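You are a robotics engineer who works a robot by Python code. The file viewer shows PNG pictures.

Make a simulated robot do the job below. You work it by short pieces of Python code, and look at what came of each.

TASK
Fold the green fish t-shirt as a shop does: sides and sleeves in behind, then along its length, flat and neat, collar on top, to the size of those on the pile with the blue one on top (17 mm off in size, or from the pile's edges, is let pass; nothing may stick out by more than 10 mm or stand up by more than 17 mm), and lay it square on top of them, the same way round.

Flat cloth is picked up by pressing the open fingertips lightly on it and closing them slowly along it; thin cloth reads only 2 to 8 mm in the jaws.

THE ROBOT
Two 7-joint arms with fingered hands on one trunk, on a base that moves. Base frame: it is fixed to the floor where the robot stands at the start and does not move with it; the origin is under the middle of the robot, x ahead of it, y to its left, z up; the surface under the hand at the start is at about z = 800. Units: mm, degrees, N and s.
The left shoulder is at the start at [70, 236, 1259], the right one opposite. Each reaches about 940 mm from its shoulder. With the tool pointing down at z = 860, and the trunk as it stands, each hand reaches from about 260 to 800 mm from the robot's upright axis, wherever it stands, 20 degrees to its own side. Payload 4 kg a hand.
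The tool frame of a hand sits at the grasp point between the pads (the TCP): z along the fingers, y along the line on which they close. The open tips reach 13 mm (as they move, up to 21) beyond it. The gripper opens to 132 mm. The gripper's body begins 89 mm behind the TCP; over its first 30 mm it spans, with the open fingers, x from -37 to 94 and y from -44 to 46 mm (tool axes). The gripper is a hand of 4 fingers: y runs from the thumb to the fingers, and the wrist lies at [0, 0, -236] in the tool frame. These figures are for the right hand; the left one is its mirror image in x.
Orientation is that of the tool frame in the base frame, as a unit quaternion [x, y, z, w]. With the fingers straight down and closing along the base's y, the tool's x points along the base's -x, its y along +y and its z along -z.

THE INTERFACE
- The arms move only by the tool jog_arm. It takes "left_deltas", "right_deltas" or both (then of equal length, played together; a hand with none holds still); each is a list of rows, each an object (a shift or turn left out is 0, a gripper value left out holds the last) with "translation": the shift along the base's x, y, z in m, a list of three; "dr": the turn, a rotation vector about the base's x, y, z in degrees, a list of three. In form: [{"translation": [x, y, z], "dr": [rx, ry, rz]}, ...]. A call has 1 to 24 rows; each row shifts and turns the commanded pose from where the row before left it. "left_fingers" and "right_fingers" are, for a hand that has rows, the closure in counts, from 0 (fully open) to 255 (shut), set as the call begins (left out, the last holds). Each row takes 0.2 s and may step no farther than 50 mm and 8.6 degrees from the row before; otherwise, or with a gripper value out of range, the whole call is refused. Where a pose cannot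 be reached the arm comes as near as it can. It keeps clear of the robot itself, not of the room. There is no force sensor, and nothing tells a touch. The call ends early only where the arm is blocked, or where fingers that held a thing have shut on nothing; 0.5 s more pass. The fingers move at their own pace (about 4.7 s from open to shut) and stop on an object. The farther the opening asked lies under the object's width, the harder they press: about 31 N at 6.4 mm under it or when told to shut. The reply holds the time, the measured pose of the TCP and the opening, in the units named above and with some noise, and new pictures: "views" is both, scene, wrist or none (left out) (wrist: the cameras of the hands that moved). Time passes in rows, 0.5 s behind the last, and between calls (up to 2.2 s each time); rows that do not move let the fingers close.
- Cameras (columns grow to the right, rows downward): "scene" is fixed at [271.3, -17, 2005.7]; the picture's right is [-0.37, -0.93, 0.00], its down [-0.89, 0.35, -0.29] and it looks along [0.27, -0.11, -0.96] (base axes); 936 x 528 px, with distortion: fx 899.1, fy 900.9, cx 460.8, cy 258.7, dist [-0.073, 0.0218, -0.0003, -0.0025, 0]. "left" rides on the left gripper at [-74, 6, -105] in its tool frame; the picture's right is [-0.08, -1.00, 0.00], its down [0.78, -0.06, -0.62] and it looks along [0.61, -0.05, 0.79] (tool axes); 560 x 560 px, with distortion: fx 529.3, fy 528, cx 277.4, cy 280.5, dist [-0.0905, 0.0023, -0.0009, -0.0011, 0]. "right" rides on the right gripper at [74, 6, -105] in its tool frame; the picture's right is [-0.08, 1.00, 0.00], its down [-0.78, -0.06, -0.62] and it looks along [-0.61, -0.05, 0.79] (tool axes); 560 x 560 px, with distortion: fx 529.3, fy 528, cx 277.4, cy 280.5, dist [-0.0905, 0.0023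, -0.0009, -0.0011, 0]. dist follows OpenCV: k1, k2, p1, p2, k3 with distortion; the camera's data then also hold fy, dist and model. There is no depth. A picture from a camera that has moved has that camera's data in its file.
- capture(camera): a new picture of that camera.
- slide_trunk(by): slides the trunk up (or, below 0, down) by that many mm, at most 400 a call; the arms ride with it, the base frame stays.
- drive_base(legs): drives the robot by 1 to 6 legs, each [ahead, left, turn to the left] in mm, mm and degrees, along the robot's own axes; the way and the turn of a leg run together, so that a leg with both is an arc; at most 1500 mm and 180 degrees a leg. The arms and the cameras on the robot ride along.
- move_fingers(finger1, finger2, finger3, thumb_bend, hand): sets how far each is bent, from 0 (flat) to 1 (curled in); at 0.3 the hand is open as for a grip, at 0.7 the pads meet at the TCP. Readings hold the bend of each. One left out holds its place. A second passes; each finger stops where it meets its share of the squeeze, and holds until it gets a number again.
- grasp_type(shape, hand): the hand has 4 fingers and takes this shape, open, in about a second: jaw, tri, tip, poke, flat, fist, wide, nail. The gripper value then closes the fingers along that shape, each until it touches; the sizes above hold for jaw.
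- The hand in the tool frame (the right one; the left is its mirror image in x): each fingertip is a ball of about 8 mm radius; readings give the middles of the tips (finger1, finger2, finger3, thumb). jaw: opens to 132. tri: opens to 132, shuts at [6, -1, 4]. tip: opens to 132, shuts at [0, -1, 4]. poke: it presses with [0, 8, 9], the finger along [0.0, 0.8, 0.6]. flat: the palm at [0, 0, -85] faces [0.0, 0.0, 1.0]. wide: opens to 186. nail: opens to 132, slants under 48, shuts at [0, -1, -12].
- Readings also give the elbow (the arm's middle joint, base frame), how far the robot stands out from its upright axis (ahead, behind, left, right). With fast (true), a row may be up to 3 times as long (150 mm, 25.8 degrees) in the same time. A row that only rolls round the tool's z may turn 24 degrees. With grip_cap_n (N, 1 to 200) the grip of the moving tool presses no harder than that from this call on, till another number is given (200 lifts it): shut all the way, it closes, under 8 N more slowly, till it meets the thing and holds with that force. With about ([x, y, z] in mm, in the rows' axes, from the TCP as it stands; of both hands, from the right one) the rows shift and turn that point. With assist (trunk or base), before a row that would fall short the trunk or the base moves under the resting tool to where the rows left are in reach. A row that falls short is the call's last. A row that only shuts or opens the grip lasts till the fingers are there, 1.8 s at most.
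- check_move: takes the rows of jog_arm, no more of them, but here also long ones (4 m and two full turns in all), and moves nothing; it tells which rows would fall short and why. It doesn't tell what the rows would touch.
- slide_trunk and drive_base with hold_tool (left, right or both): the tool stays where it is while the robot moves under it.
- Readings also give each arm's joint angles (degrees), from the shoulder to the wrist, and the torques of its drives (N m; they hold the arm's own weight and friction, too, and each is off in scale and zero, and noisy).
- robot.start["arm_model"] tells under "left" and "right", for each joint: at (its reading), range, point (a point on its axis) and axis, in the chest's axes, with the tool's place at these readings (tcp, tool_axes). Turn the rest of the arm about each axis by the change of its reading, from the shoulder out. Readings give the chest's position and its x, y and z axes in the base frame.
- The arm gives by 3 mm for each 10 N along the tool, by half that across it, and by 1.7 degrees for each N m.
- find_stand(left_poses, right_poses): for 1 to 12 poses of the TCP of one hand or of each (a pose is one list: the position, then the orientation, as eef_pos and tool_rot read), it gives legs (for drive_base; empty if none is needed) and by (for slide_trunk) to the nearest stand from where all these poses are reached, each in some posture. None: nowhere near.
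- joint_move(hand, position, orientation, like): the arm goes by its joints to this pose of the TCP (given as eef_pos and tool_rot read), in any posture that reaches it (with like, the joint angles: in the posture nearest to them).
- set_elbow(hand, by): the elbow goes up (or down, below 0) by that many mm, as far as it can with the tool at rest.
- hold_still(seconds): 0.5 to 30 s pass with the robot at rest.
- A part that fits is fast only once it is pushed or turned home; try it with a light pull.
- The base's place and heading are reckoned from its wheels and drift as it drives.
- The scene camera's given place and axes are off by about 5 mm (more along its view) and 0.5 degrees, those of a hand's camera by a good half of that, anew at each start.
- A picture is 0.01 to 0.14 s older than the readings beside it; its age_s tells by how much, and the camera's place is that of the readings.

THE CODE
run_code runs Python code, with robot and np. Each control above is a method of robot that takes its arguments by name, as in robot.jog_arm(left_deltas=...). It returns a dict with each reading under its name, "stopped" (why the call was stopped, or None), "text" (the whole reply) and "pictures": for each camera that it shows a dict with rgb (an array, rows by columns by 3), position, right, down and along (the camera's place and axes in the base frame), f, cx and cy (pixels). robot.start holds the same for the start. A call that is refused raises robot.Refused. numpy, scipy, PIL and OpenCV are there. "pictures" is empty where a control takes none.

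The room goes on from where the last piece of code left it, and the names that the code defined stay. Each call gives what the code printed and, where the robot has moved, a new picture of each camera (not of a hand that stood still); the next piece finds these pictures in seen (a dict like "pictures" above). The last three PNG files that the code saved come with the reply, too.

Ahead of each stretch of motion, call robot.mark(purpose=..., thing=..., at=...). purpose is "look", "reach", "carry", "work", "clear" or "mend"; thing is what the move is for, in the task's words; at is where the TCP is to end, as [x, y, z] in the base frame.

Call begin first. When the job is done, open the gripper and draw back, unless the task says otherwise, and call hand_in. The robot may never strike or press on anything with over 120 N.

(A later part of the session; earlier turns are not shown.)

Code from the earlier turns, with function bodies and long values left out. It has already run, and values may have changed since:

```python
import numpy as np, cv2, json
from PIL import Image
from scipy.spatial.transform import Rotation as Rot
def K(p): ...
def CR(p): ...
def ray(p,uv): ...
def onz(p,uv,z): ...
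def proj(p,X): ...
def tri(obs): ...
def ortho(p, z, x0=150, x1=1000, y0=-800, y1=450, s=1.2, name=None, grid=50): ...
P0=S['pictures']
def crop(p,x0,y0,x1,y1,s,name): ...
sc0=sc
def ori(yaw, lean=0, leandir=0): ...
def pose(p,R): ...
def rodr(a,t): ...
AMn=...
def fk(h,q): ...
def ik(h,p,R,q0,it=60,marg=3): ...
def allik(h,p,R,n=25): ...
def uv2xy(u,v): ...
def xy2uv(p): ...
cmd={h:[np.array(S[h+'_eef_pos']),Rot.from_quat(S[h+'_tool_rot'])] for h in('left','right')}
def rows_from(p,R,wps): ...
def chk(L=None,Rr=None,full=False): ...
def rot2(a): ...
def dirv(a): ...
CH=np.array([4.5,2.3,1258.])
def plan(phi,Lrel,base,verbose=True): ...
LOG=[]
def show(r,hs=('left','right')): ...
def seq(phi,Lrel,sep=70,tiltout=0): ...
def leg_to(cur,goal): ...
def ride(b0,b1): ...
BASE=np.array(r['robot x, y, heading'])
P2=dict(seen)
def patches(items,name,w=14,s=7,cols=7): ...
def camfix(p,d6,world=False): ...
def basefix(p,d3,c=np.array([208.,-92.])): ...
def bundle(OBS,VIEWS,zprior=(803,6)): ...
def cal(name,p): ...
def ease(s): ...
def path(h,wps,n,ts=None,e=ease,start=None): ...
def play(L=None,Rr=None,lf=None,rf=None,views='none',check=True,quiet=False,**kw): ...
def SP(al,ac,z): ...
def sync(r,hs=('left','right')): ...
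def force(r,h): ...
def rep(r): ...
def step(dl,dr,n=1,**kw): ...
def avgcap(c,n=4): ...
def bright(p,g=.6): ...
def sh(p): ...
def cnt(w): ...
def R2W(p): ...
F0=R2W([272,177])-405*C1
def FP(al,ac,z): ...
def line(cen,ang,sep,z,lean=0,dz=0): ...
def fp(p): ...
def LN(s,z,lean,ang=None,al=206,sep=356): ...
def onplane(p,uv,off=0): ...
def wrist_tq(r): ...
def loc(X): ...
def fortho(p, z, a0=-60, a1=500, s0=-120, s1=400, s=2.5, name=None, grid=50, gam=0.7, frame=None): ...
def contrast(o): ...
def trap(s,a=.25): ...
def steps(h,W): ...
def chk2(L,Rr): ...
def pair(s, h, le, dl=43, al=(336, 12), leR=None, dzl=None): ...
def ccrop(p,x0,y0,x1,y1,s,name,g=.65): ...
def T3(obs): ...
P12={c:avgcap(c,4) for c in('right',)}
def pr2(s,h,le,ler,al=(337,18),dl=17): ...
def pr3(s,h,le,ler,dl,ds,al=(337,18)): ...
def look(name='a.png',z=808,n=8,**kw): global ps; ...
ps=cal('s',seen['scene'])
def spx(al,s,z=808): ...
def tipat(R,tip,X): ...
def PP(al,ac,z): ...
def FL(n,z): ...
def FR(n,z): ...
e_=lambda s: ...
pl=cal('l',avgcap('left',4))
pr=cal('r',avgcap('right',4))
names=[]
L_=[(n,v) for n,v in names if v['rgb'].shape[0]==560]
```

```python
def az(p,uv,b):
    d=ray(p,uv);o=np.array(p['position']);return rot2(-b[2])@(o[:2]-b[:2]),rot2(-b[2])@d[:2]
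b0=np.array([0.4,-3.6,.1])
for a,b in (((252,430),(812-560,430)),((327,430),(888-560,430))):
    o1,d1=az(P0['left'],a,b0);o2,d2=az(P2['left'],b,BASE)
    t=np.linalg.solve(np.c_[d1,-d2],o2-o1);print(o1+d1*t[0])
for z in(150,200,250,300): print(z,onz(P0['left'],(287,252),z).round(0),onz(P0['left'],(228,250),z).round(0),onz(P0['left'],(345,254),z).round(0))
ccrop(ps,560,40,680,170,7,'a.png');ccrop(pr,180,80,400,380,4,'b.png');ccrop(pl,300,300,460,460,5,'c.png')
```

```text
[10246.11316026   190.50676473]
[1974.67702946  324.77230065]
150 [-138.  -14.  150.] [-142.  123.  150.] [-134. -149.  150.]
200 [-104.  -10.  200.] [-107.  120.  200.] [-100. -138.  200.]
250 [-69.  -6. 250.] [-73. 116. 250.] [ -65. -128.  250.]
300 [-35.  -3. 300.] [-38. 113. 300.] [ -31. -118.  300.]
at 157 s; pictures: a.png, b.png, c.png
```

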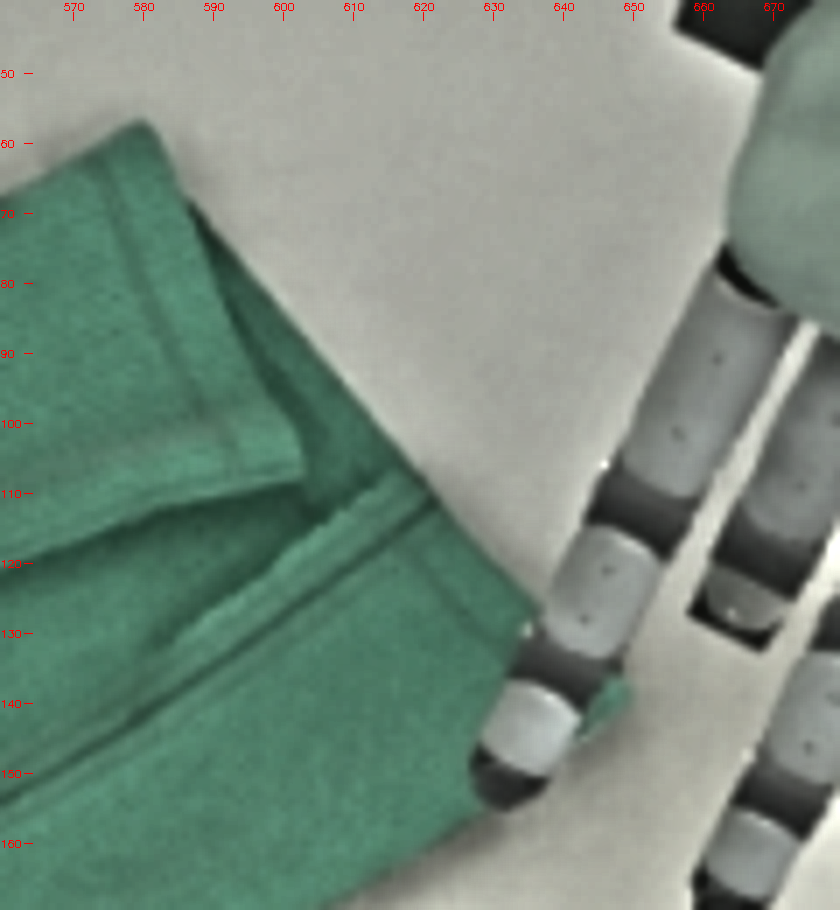

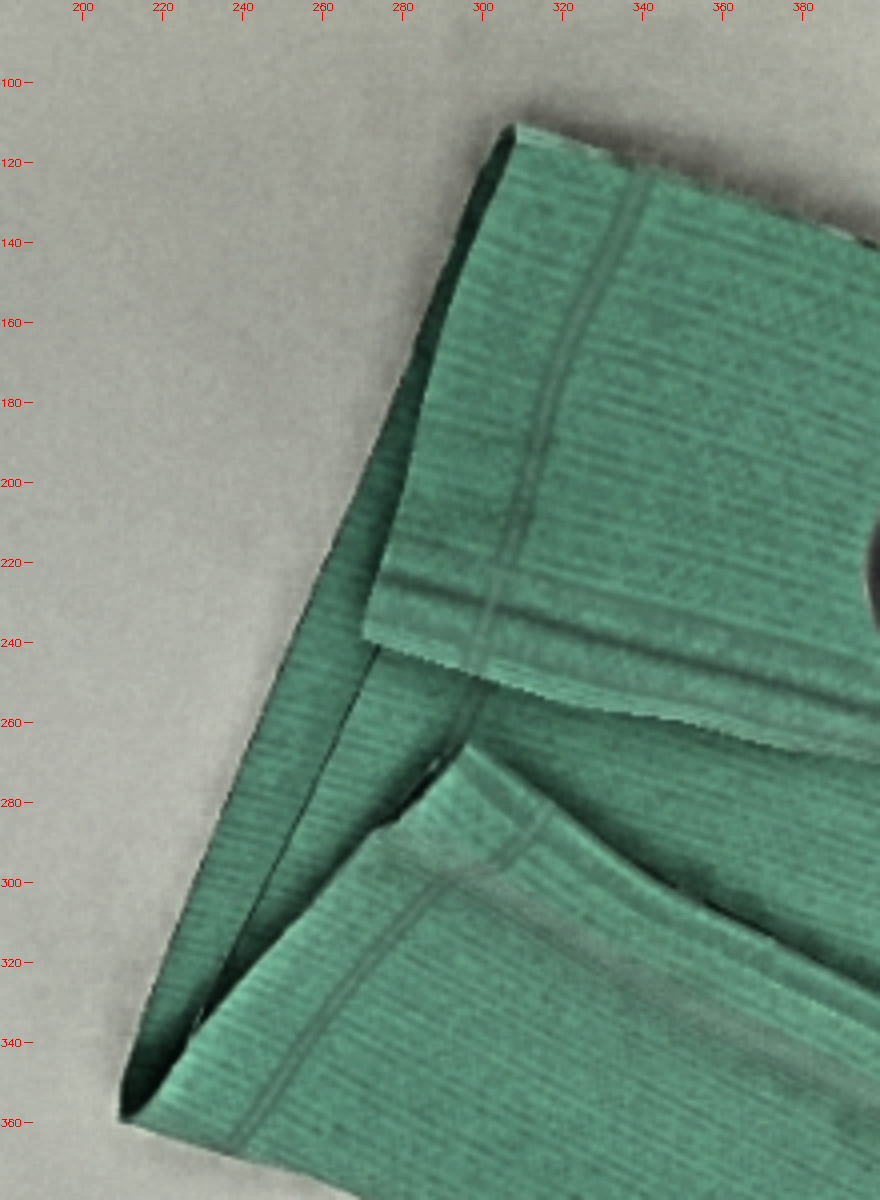

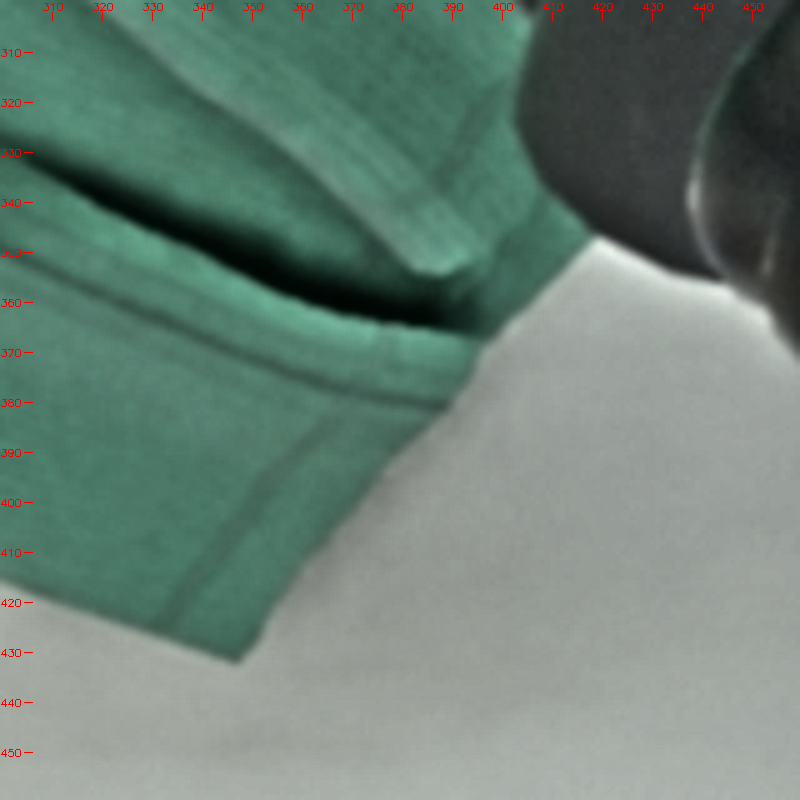

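```python
for x in (-140,-100,-70,-35,0):
    w=[]
    for p,b,pa in ((P0['left'],b0,((252,430),(327,430))),(P2['left'],BASE,((822-560,500),(881-560,500)))):
        ys=[]
        for a in pa:
            o,d=az(p,a,b);ys.append(o[1]+d[1]*(x-o[0])/d[0])
        w.append(np.round(ys))
    print(x,w)
for x in (-140,-100,-70,-35,0):
    w=[]
    for p,b,pa in ((P0['left'],b0,((204,450),(369,450))),(P2['left'],BASE,((768-560,450),(930-560,450)))):
        ys=[]
        for a in pa:
            o,d=az(p,a,b);ys.append(o[1]+d[1]*(x-o[0])/d[0])
        w.append(np.round(ys))
    print(x,w)
HS=102.3;CS=dirv(HS);TS=dirv(HS-90)
def SP(a,t,z): return np.r_[F0+CS*a+TS*t,z]
def sp(p): return np.array([(p[:2]-F0)@CS,(p[:2]-F0)@TS]).round(1)
def T3s(obs):
    X,e=tri(obs);return sp(X).tolist(),round(X[2],1),np.round(e,1).tolist()
print('near',T3s([(ps,(649.5,138)),(pr,(308,111)),(pl,(347.5,432))]))
print('far',T3s([(ps,(580,56.5)),(pr,(209.5,359.5))]))
print('farflap',T3s([(ps,(603,107)),(pr,(296.5,265.5)),(pl,(389,354))]))
print('nearflap',T3s([(ps,(617,106.5)),(pr,(270.5,238.5)),(pl,(396,367))]))
for uv in((240,270),(260,215),(285,160),(220,322)): print(sp(onz(pr,uv,805)))
def slook(name='a.png',z=808,n=8,**kw):
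    global ps
    ps=cal('s',avgcap('scene',n));a=dict(a0=-100,a1=480,s0=30,s1=350,s=2.6,frame=(F0,CS,TS));a.update(kw)
    Image.fromarray(contrast(fortho(ps,z,**a))).save(name)
slook(z=807)
```

```text
-140 [array([ 53., -67.]), array([ 31., -54.])]
-100 [array([ 53., -60.]), array([ 32., -47.])]
-70 [array([ 54., -54.]), array([ 34., -42.])]
-35 [array([ 54., -48.]), array([ 35., -37.])]
0 [array([ 55., -41.]), array([ 36., -31.])]
-140 [array([ 124., -131.]), array([ 115., -136.])]
-100 [array([ 121., -120.]), array([ 112., -124.])]
-70 [array([ 118., -111.]), array([ 109., -116.])]
-35 [array([ 115., -102.]), array([ 106., -106.])]
0 [array([112., -92.]), array([104., -97.])]
near ([-44.2, 102.2], np.float64(817.6), [1.5, 1.3, 1.1])
far ([-36.7, 266.1], np.float64(816.0), [0.9, 0.9])
farflap ([-17.0, 180.3], np.float64(817.0), [0.6, 1.2, 1.3])
nearflap ([-34.5, 170.7], np.float64(813.6), [1.2, 0.1, 1.3])
[-40.2 201.9]
[-42.9 164.7]
[-43.  131.7]
[-37.9 243.2]
at 157 s; pictures: a.png
```

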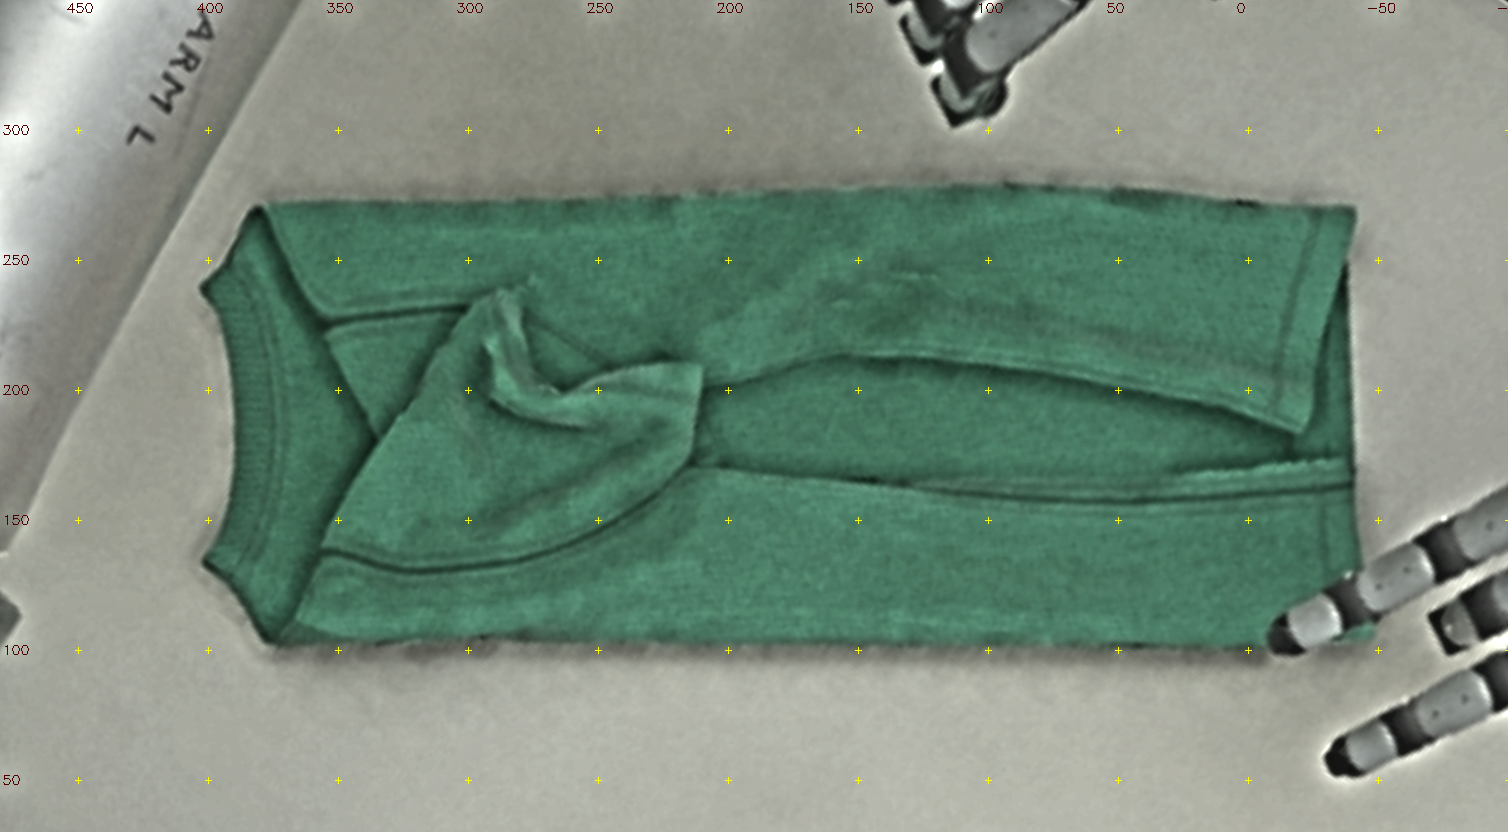

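```python
YS=HS-90   # yaw with the fingers toward the collar
def B_(u,v,h): return np.r_[uv2xy(u,v),h-22.5]
def emu(W,B,dz=0):
    out=[]
    for p,R in W:
        q=np.array(p,float).copy();q[:2]=BASE[:2]+rot2(BASE[2]-B[2])@(q[:2]-B[:2]);q[2]-=dz
        out.append((q,Rot.from_euler('z',BASE[2]-B[2],degrees=True)*R))
    return out
def oriS(la=0,lt=0,yaw=0):
    # la: tool points toward +a ; lt: tool points toward +t
    return Rot.from_rotvec(np.r_[TS,0]*np.radians(la))*Rot.from_rotvec(-np.r_[CS,0]*np.radians(lt))*ori(YS+yaw)
print(sp(F0+oriS(20,0).apply([0,0,100])[:2]),sp(F0+oriS(0,20).apply([0,0,100])[:2]),sp(F0+oriS().apply([0,100,0])[:2]))
def foldW(a0,t,lt=0,le=0):
    W=[(SP(a0,t,880),oriS(0,lt)),(SP(a0,t,820),oriS(0,lt))]
    for s in np.linspace(0,1,9)[1:]:
        W.append((SP(a0+345*s,t,822+150*(1-abs(2*s-1))+20*s),oriS(le*s,lt)))
    W.append((SP(a0+345,t,900),oriS(le,lt)))
    return W
def tryB(B,L,Rr,dz=0): return chk2(emu(L,B,dz) if L else None,emu(Rr,B,dz) if Rr else None)
for st in [(228,-5,-3.2),(275,30,-8),(300,30,-8),(300,0,0),(300,60,-15),(300,-30,5)]:
    print(st,tryB(B_(*st),foldW(-22,246),foldW(-28,122))[:700])
```

```text
[34.2 -0. ] [ 0.  34.2] [100.  -0.]
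(228, -5, -3.2) left hand would fall short: row 1, 2 (row 1: the arm would meet the other arm; short by 33.0 mm and 5.0 degrees; another posture of the arm reaches the last pose) | right hand would fall short: row 1 (row 1: the arm would meet the other arm; short by 9.0 mm and 4.0 degrees; another posture of the arm reaches the last pose)
(275, 30, -8) left hand would fall short: row 2 (row 2: the arm would meet the other arm; short by 18.0 mm and 0.0 degrees; another posture of the arm reaches the last pose) | right hand would fall short: row 2, 4 (row 2: the arm would meet the other arm; short by 10.0 mm and 0.0 degrees; another posture of the arm reaches the last pose)
(300, 30, -8) every row is in reach
(300, 0, 0) left hand would fall short: row 2 (row 2: the arm would meet the other arm; short by 11.0 mm and 0.0 degrees; another posture of the arm reaches the last pose)
(300, 60, -15) every row is in reach
(300, -30, 5) left hand would fall short: row 2 (row 2: joint 2, 3 at its end; short by 40.0 mm and 0.0 degrees; another posture of the arm reaches the last pose)
at 157 s; pictures: scene
```

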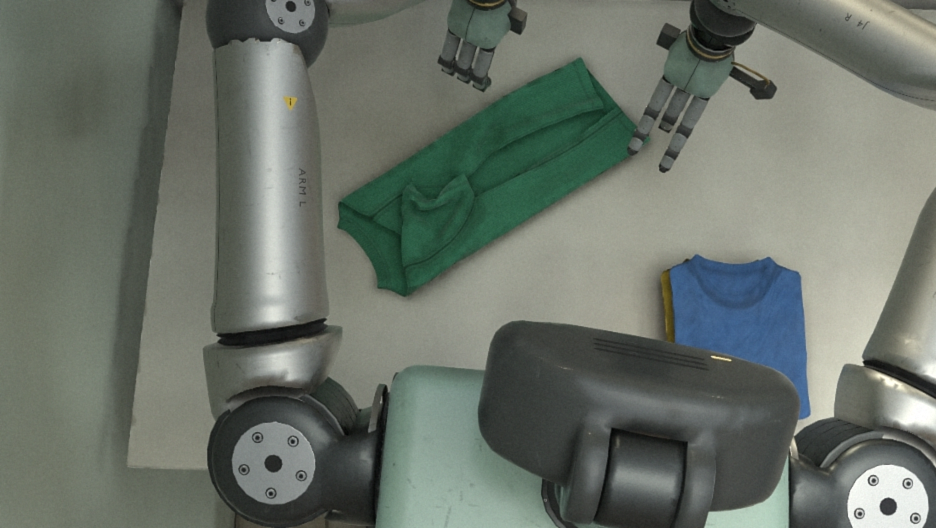

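```python
def elbows(h,W,B,dz=0,q0=None):
    q=np.array(q0 or LOG[-1][h+'_joint angles'],float);out=[]
    Rb=Rot.from_euler('z',B[2],degrees=True)
    for p,R in W:
        pc=Rb.inv().apply(np.array(p)-np.r_[B[:2],dz])-CH
        q,e,ea,pts=ik(h,pc,(Rb.inv()*R).as_matrix(),q)
        el=Rb.apply(pts[3]+CH)+np.r_[B[:2],dz]
        out.append((xy2uv(el).round(0).tolist(),round(el[2]),round(e),q.round(0).tolist()))
    return out
print(elbows('left',[cmd['left']],BASE))
print(AMn['left']['rng'].tolist())
for st in [(300,30,-8),(300,60,-15),(300,30,-15),(300,0,-15),(290,30,-20),(320,0,-10),(320,30,-15),(280,30,-15),(280,60,-20)]:
    B=B_(*st)
    print(st,tryB(B,foldW(-30,244),foldW(-36,130))[:330])
    E=elbows('left',foldW(-22,246),B);print('   ',E[1],E[-2])
```

```text
[([648.0, 255.0], 1342, 0, [107.0, 12.0, -122.0, 72.0, -68.0, 24.0, -54.0])]
[[-66.0, 170.0], [-23.0, 147.0], [-147.0, 147.0], [2.0, 144.0], [-84.0, 84.0], [-115.0, 115.0], [-172.0, 172.0]]
(300, 30, -8) left hand would fall short: row 2 (row 2: the arm would meet the other arm; short by 11.0 mm and 0.0 degrees; another posture of the arm reaches the last pose) | right hand would fall short: row 2 (row 2: the arm would meet the other arm; short by 11.0 mm and 0.0 degrees; another posture of the arm reaches the last pose)
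    ([721.0, 118.0], 1225, 0, [87.0, -11.0, -120.0, 43.0, -67.0, 19.0, -78.0]) ([686.0, 460.0], 1263, 0, [94.0, 48.0, -118.0, 127.0, -68.0, -12.0, -62.0])
(300, 60, -15) every row is in reach
    ([749.0, 137.0], 1232, 0, [88.0, -3.0, -119.0, 50.0, -66.0, 16.0, -73.0]) ([722.0, 463.0], 1258, 0, [93.0, 53.0, -118.0, 131.0, -69.0, -14.0, -55.0])
(300, 30, -15) every row is in reach
    ([762.0, 141.0], 1239, 0, [89.0, 3.0, -118.0, 58.0, -65.0, 14.0, -71.0]) ([699.0, 465.0], 1254, 0, [93.0, 59.0, -117.0, 132.0, -70.0, -15.0, -61.0])
(300, 0, -15) right hand would fall short: row 10, 11 (row 10: the arm would meet the robot's body; short by 15.0 mm and 0.0 degrees; the last pose is in reach with the trunk moved by -500.0 mm)
    ([771.0, 143.0], 1244, 0, [90.0, 8.0, -118.0, 65.0, -65.0, 11.0, -71.0]) ([672.0, 463.0], 1251, 0, [92.0, 66.0, -116.0, 132.0, -71.0, -15.0, -66.0])
(290, 30, -20) right hand would fall short: row 1, 9, 10, 11 (row 1: the arm would meet the other arm; short by 9.0 mm and 1.0 degrees; the last pose is in reach with the trunk moved by -500.0 mm)
    ([775.0, 146.0], 1243, 0, [90.0, 11.0, -117.0, 64.0, -65.0, 12.0, -69.0]) ([695.0, 466.0], 1249, 0, [92.0, 67.0, -116.0, 133.0, -71.0, -16.0, -62.0])
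(320, 0, -10) every row is in reach
    ([769.0, 143.0], 1242, 0, [90.0, 1.0, -118.0, 63.0, -65.0, 12.0, -71.0]) ([683.0, 463.0], 1254, 0, [93.0, 58.0, -117.0, 132.0, -70.0, -15.0, -64.0])
(320, 30, -15) every row is in reach
    ([786.0, 151.0], 1244, 0, [90.0, 4.0, -117.0, 65.0, -65.0, 11.0, -67.0]) ([718.0, 466.0], 1252, 0, [92.0, 59.0, -118.0, 135.0, -71.0, -17.0, -58.0])
(280, 30, -15) right hand would fall short: row 1, 2 (row 1: the arm would meet the other arm; short by 11.0 mm and 1.0 degrees; another posture of the arm reaches the last pose)
    ([738.0, 128.0], 1233, 0, [88.0, 0.0, -119.0, 51.0, -66.0, 16.0, -76.0]) ([680.0, 462.0], 1256, 0, [93.0, 59.0, -117.0, 128.0, -70.0, -13.0, -63.0])
(280, 60, -20) every row is in reach
    ([753.0, 138.0], 1234, 0, [88.0, 4.0, -118.0, 53.0, -66.0, 15.0, -72.0]) ([710.0, 465.0], 1254, 0, [93.0, 60.0, -117.0, 131.0, -70.0, -14.0, -58.0])
at 157 s; pictures: scene
```

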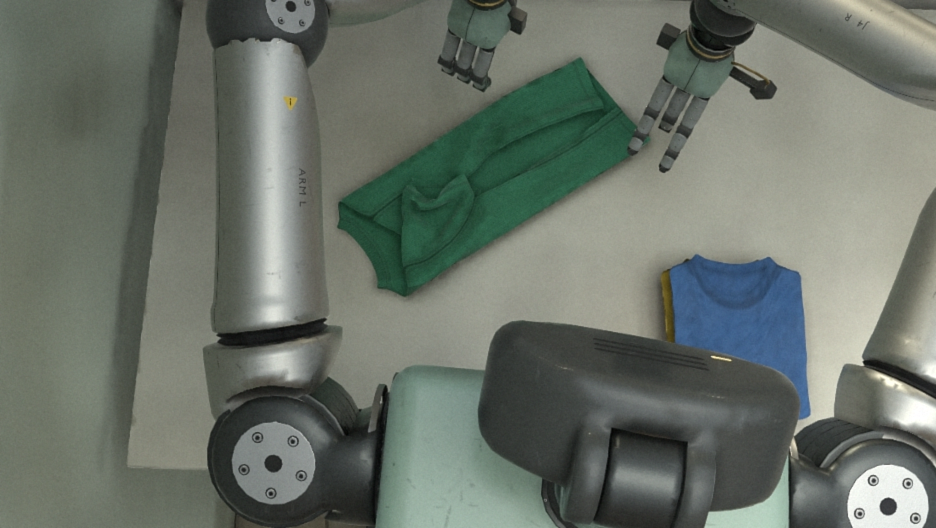

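```python
seenp=[]
for r_ in LOG[1:]:
    p=np.array(r_['left_eef_pos']);pr_=rot2(-BASE[2])@(p[:2]-BASE[:2]);e=np.array(r_['left_elbow']);er=rot2(-BASE[2])@(e[:2]-BASE[:2])
    if seenp and np.linalg.norm(seenp[-1]-p)<40: continue
    seenp.append(p)
    R=Rot.from_quat(r_['left_tool_rot']);w=p+R.apply([0,0,-236]);wr=rot2(-BASE[2])@(w[:2]-BASE[:2])
    print(r_['t'],'tcp',pr_.round(),round(p[2]),'wrist',wr.round(),round(w[2]),'elbow',er.round(),round(e[2]),'v',xy2uv(e)[1].round(),np.round(r_['left_joint angles']).astype(int).tolist())
B=B_(300,45,-15)
for a,t in((-22,246),(323,246),(-28,122),(317,122),(170,246),(170,122)): print(a,t,(rot2(-B[2])@(SP(a,t,0)[:2]-B[:2])).round())
```

```text
8.8 tcp [483.  54.] 1050 wrist [483.  54.] 1286 elbow [360. 316.] 1435 v 291.0 [123, 18, -112, 108, -69, 26, -92]
13.4 tcp [515. 316.] 861 wrist [515. 316.] 1097 elbow [316. 479.] 1301 v 456.0 [104, 48, -126, 101, -63, 4, -42]
15.7 tcp [515. 317.] 820 wrist [515. 317.] 1056 elbow [322. 476.] 1272 v 453.0 [97, 48, -124, 98, -61, 1, -44]
22.8 tcp [515. 317.] 865 wrist [515. 316.] 1101 elbow [312. 484.] 1292 v 461.0 [102, 50, -122, 101, -66, 3, -43]
28.5 tcp [535. 276.] 820 wrist [536. 276.] 1056 elbow [347. 446.] 1265 v 421.0 [95, 42, -120, 94, -63, 2, -41]
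35.4 tcp [551. 305.] 973 wrist [519. 303.] 1206 elbow [297. 488.] 1338 v 466.0 [113, 51, -117, 105, -74, 5, -34]
39.1 tcp [595. 338.] 1162 wrist [488. 289.] 1366 elbow [246. 469.] 1450 v 449.0 [141, 46, -127, 110, -77, 3, -9]
49.4 tcp [411. 236.] 941 wrist [337. 192.] 1161 elbow [342. 412.] 1388 v 388.0 [119, 34, -130, 142, -72, -18, 41]
52.1 tcp [281. 161.] 838 wrist [252. 144.] 1072 elbow [401. 345.] 1255 v 317.0 [92, 22, -124, 144, -75, -29, 59]
58.5 tcp [565. 167.] 980 wrist [565. 167.] 1216 elbow [372. 370.] 1371 v 344.0 [113, 27, -119, 94, -70, 19, -70]
62.4 tcp [511. 242.] 865 wrist [510. 243.] 1101 elbow [345. 449.] 1285 v 424.0 [98, 42, -116, 103, -68, 1, 0]
69.0 tcp [512. 245.] 820 wrist [512. 245.] 1056 elbow [350. 442.] 1261 v 417.0 [93, 41, -118, 99, -64, -2, -3]
80.5 tcp [418. 183.] 1062 wrist [436. 191.] 1297 elbow [292. 441.] 1432 v 419.0 [131, 41, -118, 125, -72, 29, 21]
85.8 tcp [197.  55.] 1275 wrist [306. 116.] 1475 elbow [264. 452.] 1451 v 432.0 [134, 43, -80, 132, -48, 73, 74]
92.9 tcp [593. 284.] 868 wrist [558. 263.] 1100 elbow [356. 431.] 1300 v 405.0 [102, 38, -123, 93, -62, -2, -6]
95.0 tcp [625. 313.] 862 wrist [583. 289.] 1093 elbow [356. 433.] 1285 v 407.0 [98, 39, -121, 85, -62, -3, -14]
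98.2 tcp [495. 236.] 837 wrist [427. 195.] 1060 elbow [361. 427.] 1272 v 401.0 [96, 38, -122, 117, -68, -27, 18]
105.3 tcp [393. 166.] 935 wrist [393. 165.] 1171 elbow [349. 430.] 1340 v 404.0 [108, 38, -114, 131, -72, 2, 30]
107.0 tcp [324. 114.] 905 wrist [324. 113.] 1141 elbow [388. 367.] 1316 v 340.0 [102, 27, -112, 138, -71, -5, 48]
111.8 tcp [486. 247.] 832 wrist [526. 257.] 1065 elbow [356. 434.] 1283 v 408.0 [99, 39, -125, 97, -63, 12, -19]
116.0 tcp [357. 134.] 864 wrist [396. 144.] 1096 elbow [375. 404.] 1287 v 377.0 [98, 33, -117, 124, -65, 2, 12]
118.9 tcp [388. 141.] 838 wrist [388. 141.] 1074 elbow [379. 398.] 1267 v 372.0 [95, 32, -117, 124, -67, -10, 46]
124.4 tcp [531. 272.] 937 wrist [532. 271.] 1173 elbow [328. 460.] 1325 v 436.0 [108, 44, -117, 102, -74, 10, 14]
126.4 tcp [604. 285.] 892 wrist [606. 285.] 1128 elbow [364. 416.] 1302 v 390.0 [102, 35, -121, 81, -68, 14, 3]
130.6 tcp [409. 163.] 848 wrist [383. 123.] 1079 elbow [396. 356.] 1290 v 328.0 [99, 24, -121, 124, -73, -13, 65]
137.9 tcp [309.  77.] 858 wrist [301.  73.] 1094 elbow [411. 301.] 1289 v 272.0 [98, 15, -117, 134, -68, -13, 48]
142.2 tcp [309.  77.] 817 wrist [302.  72.] 1053 elbow [413. 297.] 1254 v 269.0 [92, 14, -121, 130, -66, -19, 44]
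146.0 tcp [273.  46.] 838 wrist [273.  45.] 1074 elbow [417. 259.] 1260 v 231.0 [93, 8, -117, 133, -68, -15, 64]
150.3 tcp [463. 190.] 838 wrist [512. 225.] 1066 elbow [358. 431.] 1274 v 405.0 [97, 38, -121, 101, -61, 15, 9]
156.8 tcp [622. 108.] 949 wrist [622. 108.] 1185 elbow [400. 282.] 1357 v 254.0 [110, 12, -126, 76, -64, 26, -51]
-22 246 [618.  34.]
323 246 [355. 256.]
-28 122 [543. -65.]
317 122 [280. 158.]
170 246 [472. 158.]
170 122 [392.  63.]
at 157 s; pictures: none, as the robot has not moved
```

```python
GB=B_(300,48,-15)
print(tryB(GB,foldW(-28,244),foldW(-34,128)))
leg=leg_to(BASE,GB);print(leg)
robot.mark(purpose='reach',thing='green fish t-shirt',at=SP(-22,246,820).round().tolist())
r=robot.grasp_type(shape='jaw',hand='right');LOG.append(r)
r=robot.drive_base(legs=[leg]);print(r['text'][:200])
B1=np.array(r['robot x, y, heading'],float);ride(BASE,B1);BASE_old=BASE.copy();BASE=B1
show(r);print(xy2uv(BASE),BASE[2]+22.5)
```

```text
every row is in reach
[63.3325930790155, 63.82794847712321, -11.8]
t: 159.3
left_eef_pos: [856.1, -362.9, 948.0]
left_tool_rot: [-0.238, 0.971, 0.0, 0.001]
left_gripper_width: 43.4
left_shape: jaw
left_bend: [0.57, 0.56, 0.57, 0.57]
left_fingertips: [[-22.9, 29.5, 4.
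t 159.3 stopped None base [294.6, -70.7, -37.2] chest [300.7, -74.4, 1254.7]
  left [856.1, -362.9, 948.0] dcmd [-0.6 -1.7 -2. ] [ 0.  -0.1 -0.3] w 43.4 q [110.0, 11.8, -126.0, 75.9, -63.5, 26.1, -51.0] elbow uv [759. 217.] 1356.2
  right [665.4, -554.9, 929.0] dcmd [-0.6 -1.1 -1. ] [ 0.   0.4 -0. ] w 131.8 q [104.3, 24.9, -115.3, 86.0, -71.8, 14.1, -4.6] elbow uv [ 584. -396.] 1323.0
[299.23062895  47.42025623] -14.700000000000003
at 159 s; pictures: scene, right, left
```

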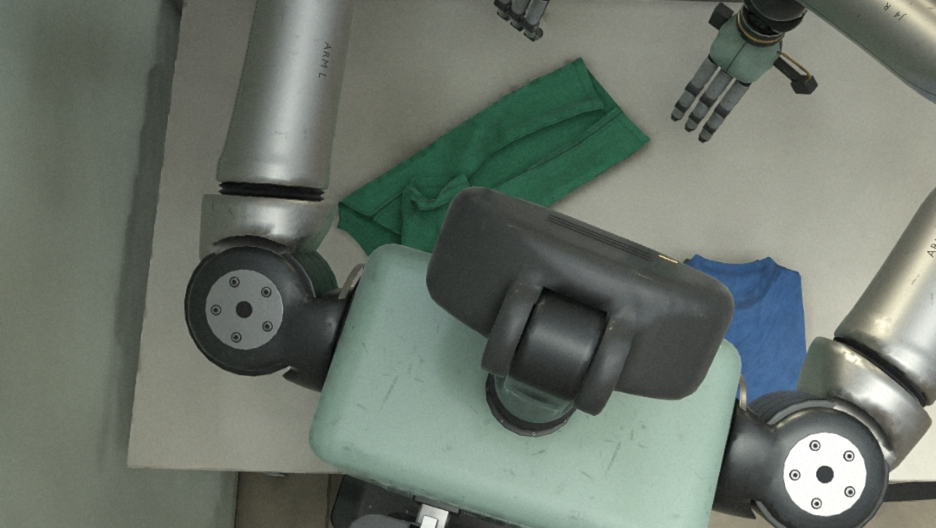

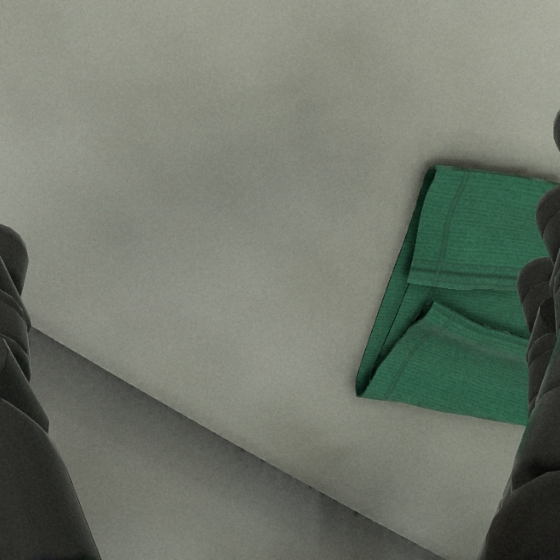

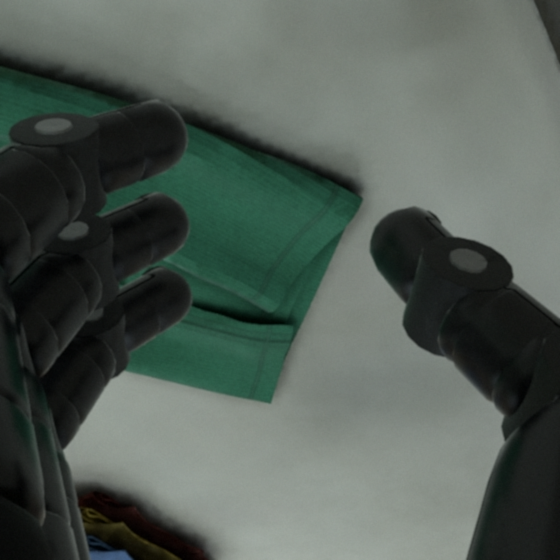

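```python
ps_strip=ps;pl_old,pr_old=pl,pr
pl=cal('l',avgcap('left',4));pr=cal('r',avgcap('right',4))
ccrop(pr,330,140,490,420,4,'a.png');ccrop(pl,220,170,380,420,4,'b.png')
print('near',T3s([(pr,(433.5,166)),(pl,(271,402))]))
print('far',T3s([(pr,(356,396.5)),(pl,(362,198))]))
print('farflap',T3s([(pr,(434,302)),(pl,(274,314))]))
print('nearflap',T3s([(pr,(407.5,283)),(pl,(293,325))]))
for p,uv,z in((pr,(433.5,166),817.6),(pr,(356,396.5),816),(pl,(271,402),817.6),(pl,(362,198),816)): print(sp(onz(p,uv,z)))
```

```text
near ([-44.3, 101.0], np.float64(815.1), [1.5, 1.5])
far ([-34.8, 266.1], np.float64(814.5), [0.6, 0.6])
farflap ([-16.9, 178.7], np.float64(816.9), [0.7, 0.7])
nearflap ([-33.0, 171.2], np.float64(812.7), [0.5, 0.5])
[-46.7 100.6]
[-36.  264.8]
[-42.1 103. ]
[-33.7 266.6]
at 159 s; pictures: a.png, b.png
```

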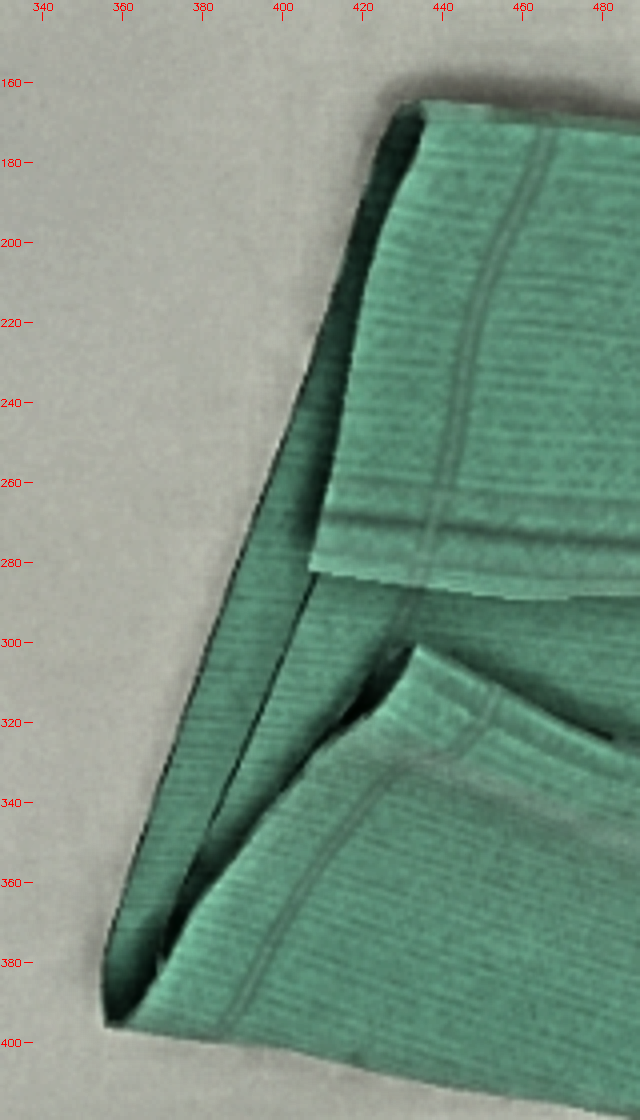

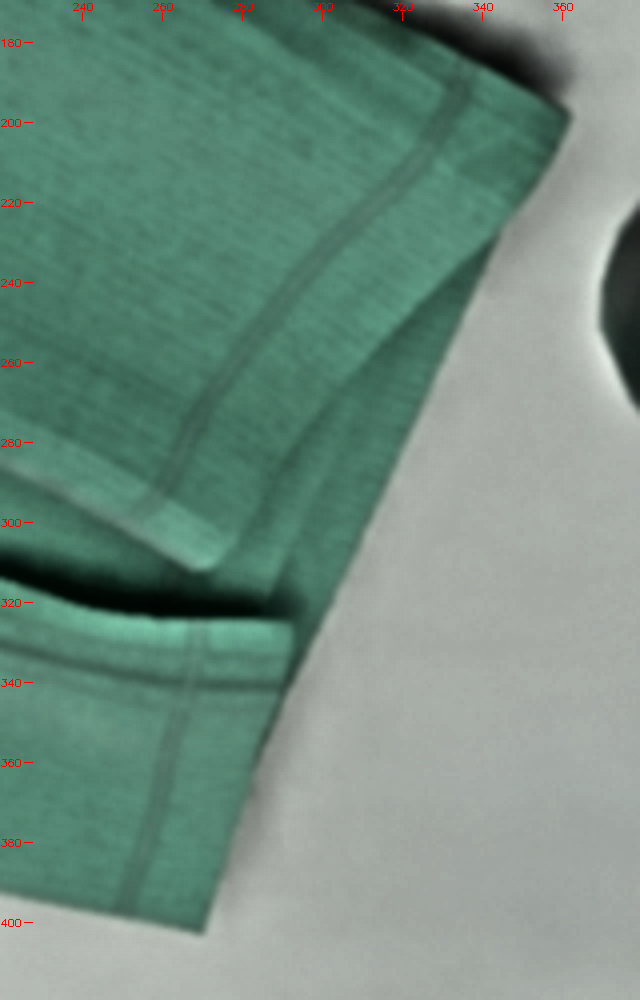

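```python
Rg=oriS(4.5,0,0)
print('finger/thumb dz',Rg.apply([0,29.5,5])[2],Rg.apply([0,-32,4])[2])
gL=(-20.5,246);gR=(-28,121)
L=path('left',[(SP(gL[0]+8,gL[1]+6,885),Rg),(SP(*gL,832),Rg)],12,ts=[0,.6,1])
Rr=path('right',[(SP(gR[0]-6,gR[1]-4,880),Rg),(SP(*gR,829),Rg)],12,ts=[0,.6,1])
print(sp(cmd['left'][0]),sp(cmd['right'][0]),steps('left',L),steps('right',Rr))
r=play(L,Rr,cnt(42),cnt(42))
```

```text
finger/thumb dz -2.6700433446942133 -6.49836039822355
[ 27.5 309.1] [-120.    81.8] (19, np.float64(3.6)) (22, np.float64(3.6))
t 162.9 stopped None base [294.6, -70.6, -37.2] chest [298.7, -73.9, 1255.0]
  left [803.2, -424.1, 830.5] dcmd [-2.  -2.6 -1.5] [-0.  -0.  -0.1] w 41.8 q [87.7, -5.1, -115.6, 45.0, -74.3, 16.8, -78.2] elbow uv [742. 112.] 1227.9
  right [682.1, -456.0, 828.5] dcmd [-2.6 -0.5 -0.5] [ 0.2  0.4 -0.2] w 42.7 q [90.5, 16.7, -112.0, 82.8, -67.1, 7.5, 17.3] elbow uv [ 618. -355.] 1247.0
at 163 s; pictures: scene, right, left
```

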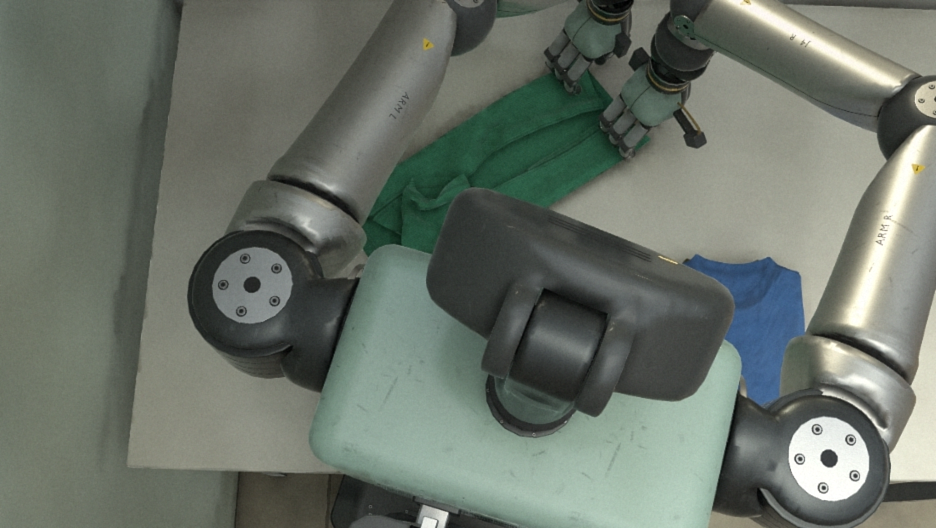

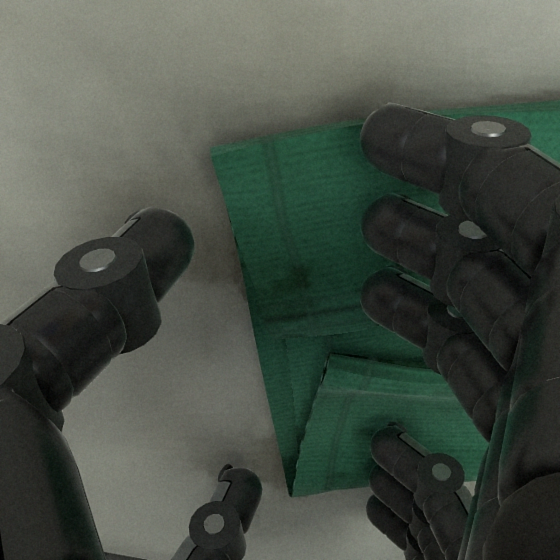

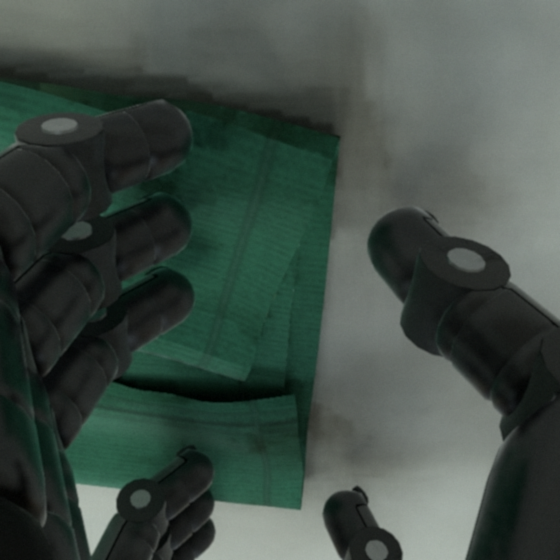

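```python
r=LOG[-1];sync(r)
pl=cal('l',avgcap('left',3));pr=cal('r',avgcap('right',3))
print(sp(cmd['left'][0]),sp(cmd['right'][0]))
print('near',T3s([(pr,(211,149)),(pl,(301,508))]),'far',T3s([(pr,(291,496)),(pl,(339,136))]))
print('L edge',[sp(onz(pl,uv,805)).tolist() for uv in((333,200),(326,260),(319,330))])
print('R edge',[sp(onz(pr,uv,804)).tolist() for uv in((228,215),(240,262),(254,335))])
for h in('left','right'):
    R=Rot.from_quat(r[h+'_tool_rot']);P=R.apply(r[h+'_fingertips'])+r[h+'_eef_pos'];print(h,[(sp(p).tolist(),round(p[2],1)) for p in P])
```

```text
[-22.6 243.5] [-27.9 118.4]
near ([-42.5, 98.6], np.float64(814.6), [1.1, 1.1]) far ([-33.9, 265.9], np.float64(812.6), [0.9, 0.9])
L edge [[-34.5, 244.5], [-35.3, 224.3], [-36.7, 196.0]]
R edge [[-42.9, 124.0], [-41.5, 141.1], [-40.7, 172.5]]
left [([7.1, 266.6], np.float64(827.9)), ([6.1, 244.0], np.float64(827.9)), ([7.0, 219.5], np.float64(827.5)), ([-53.9, 243.3], np.float64(824.3))]
right [([1.8, 95.2], np.float64(826.1)), ([1.9, 118.8], np.float64(826.1)), ([1.5, 141.9], np.float64(826.4)), ([-59.1, 118.3], np.float64(823.6))]
at 163 s; pictures: none, as the robot has not moved
```

```python
L=path('left',[(SP(-17.5,247,820.5),Rg)],3);Rr=path('right',[(SP(-25.5,120,817),Rg)],3)
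r=play(L,Rr,check=True,quiet=True);rep(r)
r=step([0,0,-1.5],[0,0,-1.5]);rep(r)
print(sp(np.array(r['left_eef_pos'])),sp(np.array(r['right_eef_pos'])))
```

```text
l cmd 820.5 dz 0.8 tipz 4.7 w 41.4 tq [ 2.434e+01  3.200e-01  5.180e+00 -1.630e+00 -2.000e-02] | r cmd 817.0 dz 0.4 tipz 4.2 w 42.7 tq [19.35  1.94  8.9  -2.57  0.36] |
 l cmd 819.0 dz 2.0 tipz 4.7 w 41.6 tq [ 2.273e+01  3.200e-01  5.120e+00 -7.100e-01  2.000e-02] | r cmd 815.5 dz 1.1 tipz 4.4 w 42.7 tq [17.97  1.79  8.29 -2.55  0.34] |
[-17.6 247.5] [-25.8 120.3]
at 165 s; pictures: scene, right, left
```

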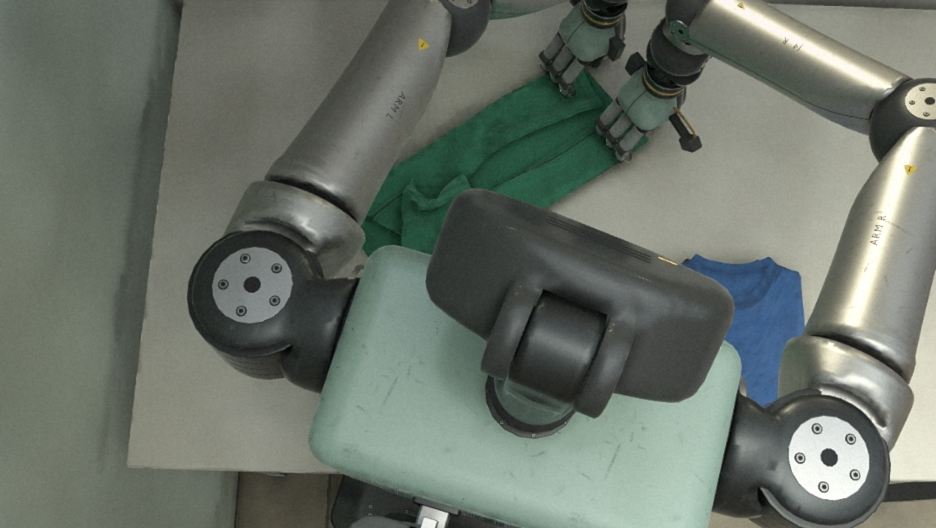

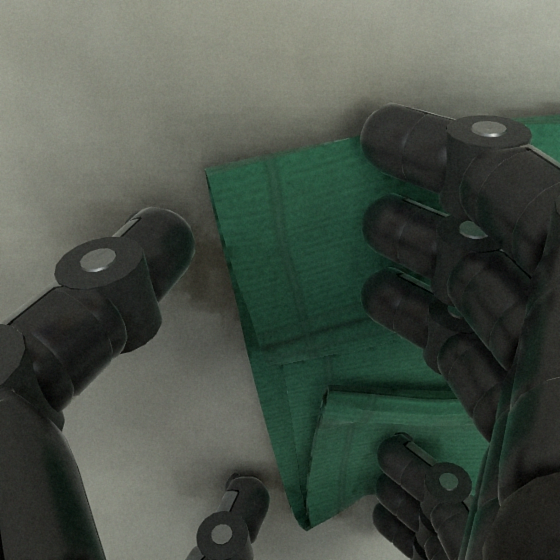

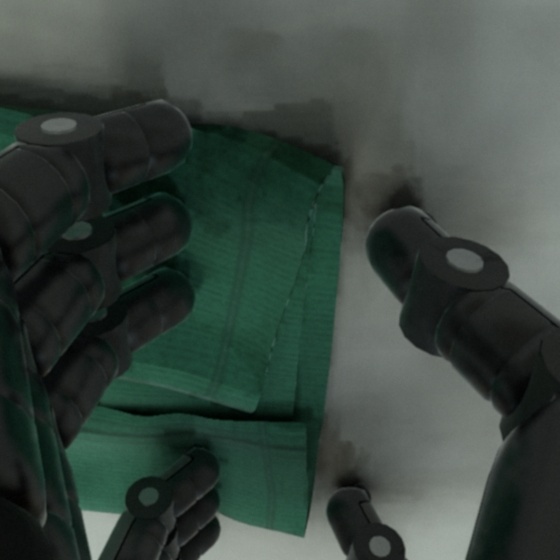

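```python
robot.mark(purpose='work',thing='green fish t-shirt',at=SP(-17.5,247,819).round().tolist())
r=step([0,0,0],[0,0,-.8],n=4,lf=cnt(14),rf=cnt(14),grip_cap_n=12);rep(r)
pl=cal('l',avgcap('left',2));pr=cal('r',avgcap('right',2))
Image.fromarray(np.hstack([bright(pl,.65)['rgb'],bright(pr,.65)['rgb']])).resize((1680,840),Image.BICUBIC).save('a.png')
```

```text
l cmd 819.0 dz 1.3 tipz 3.4 w 10.9 tq [23.67 -0.4   5.16 -1.75  0.13] | r cmd 814.7 dz 1.5 tipz 3.6 w 10.2 tq [17.79  2.11  8.03 -2.52  0.27] |
at 167 s; pictures: scene, right, left, a.png
```

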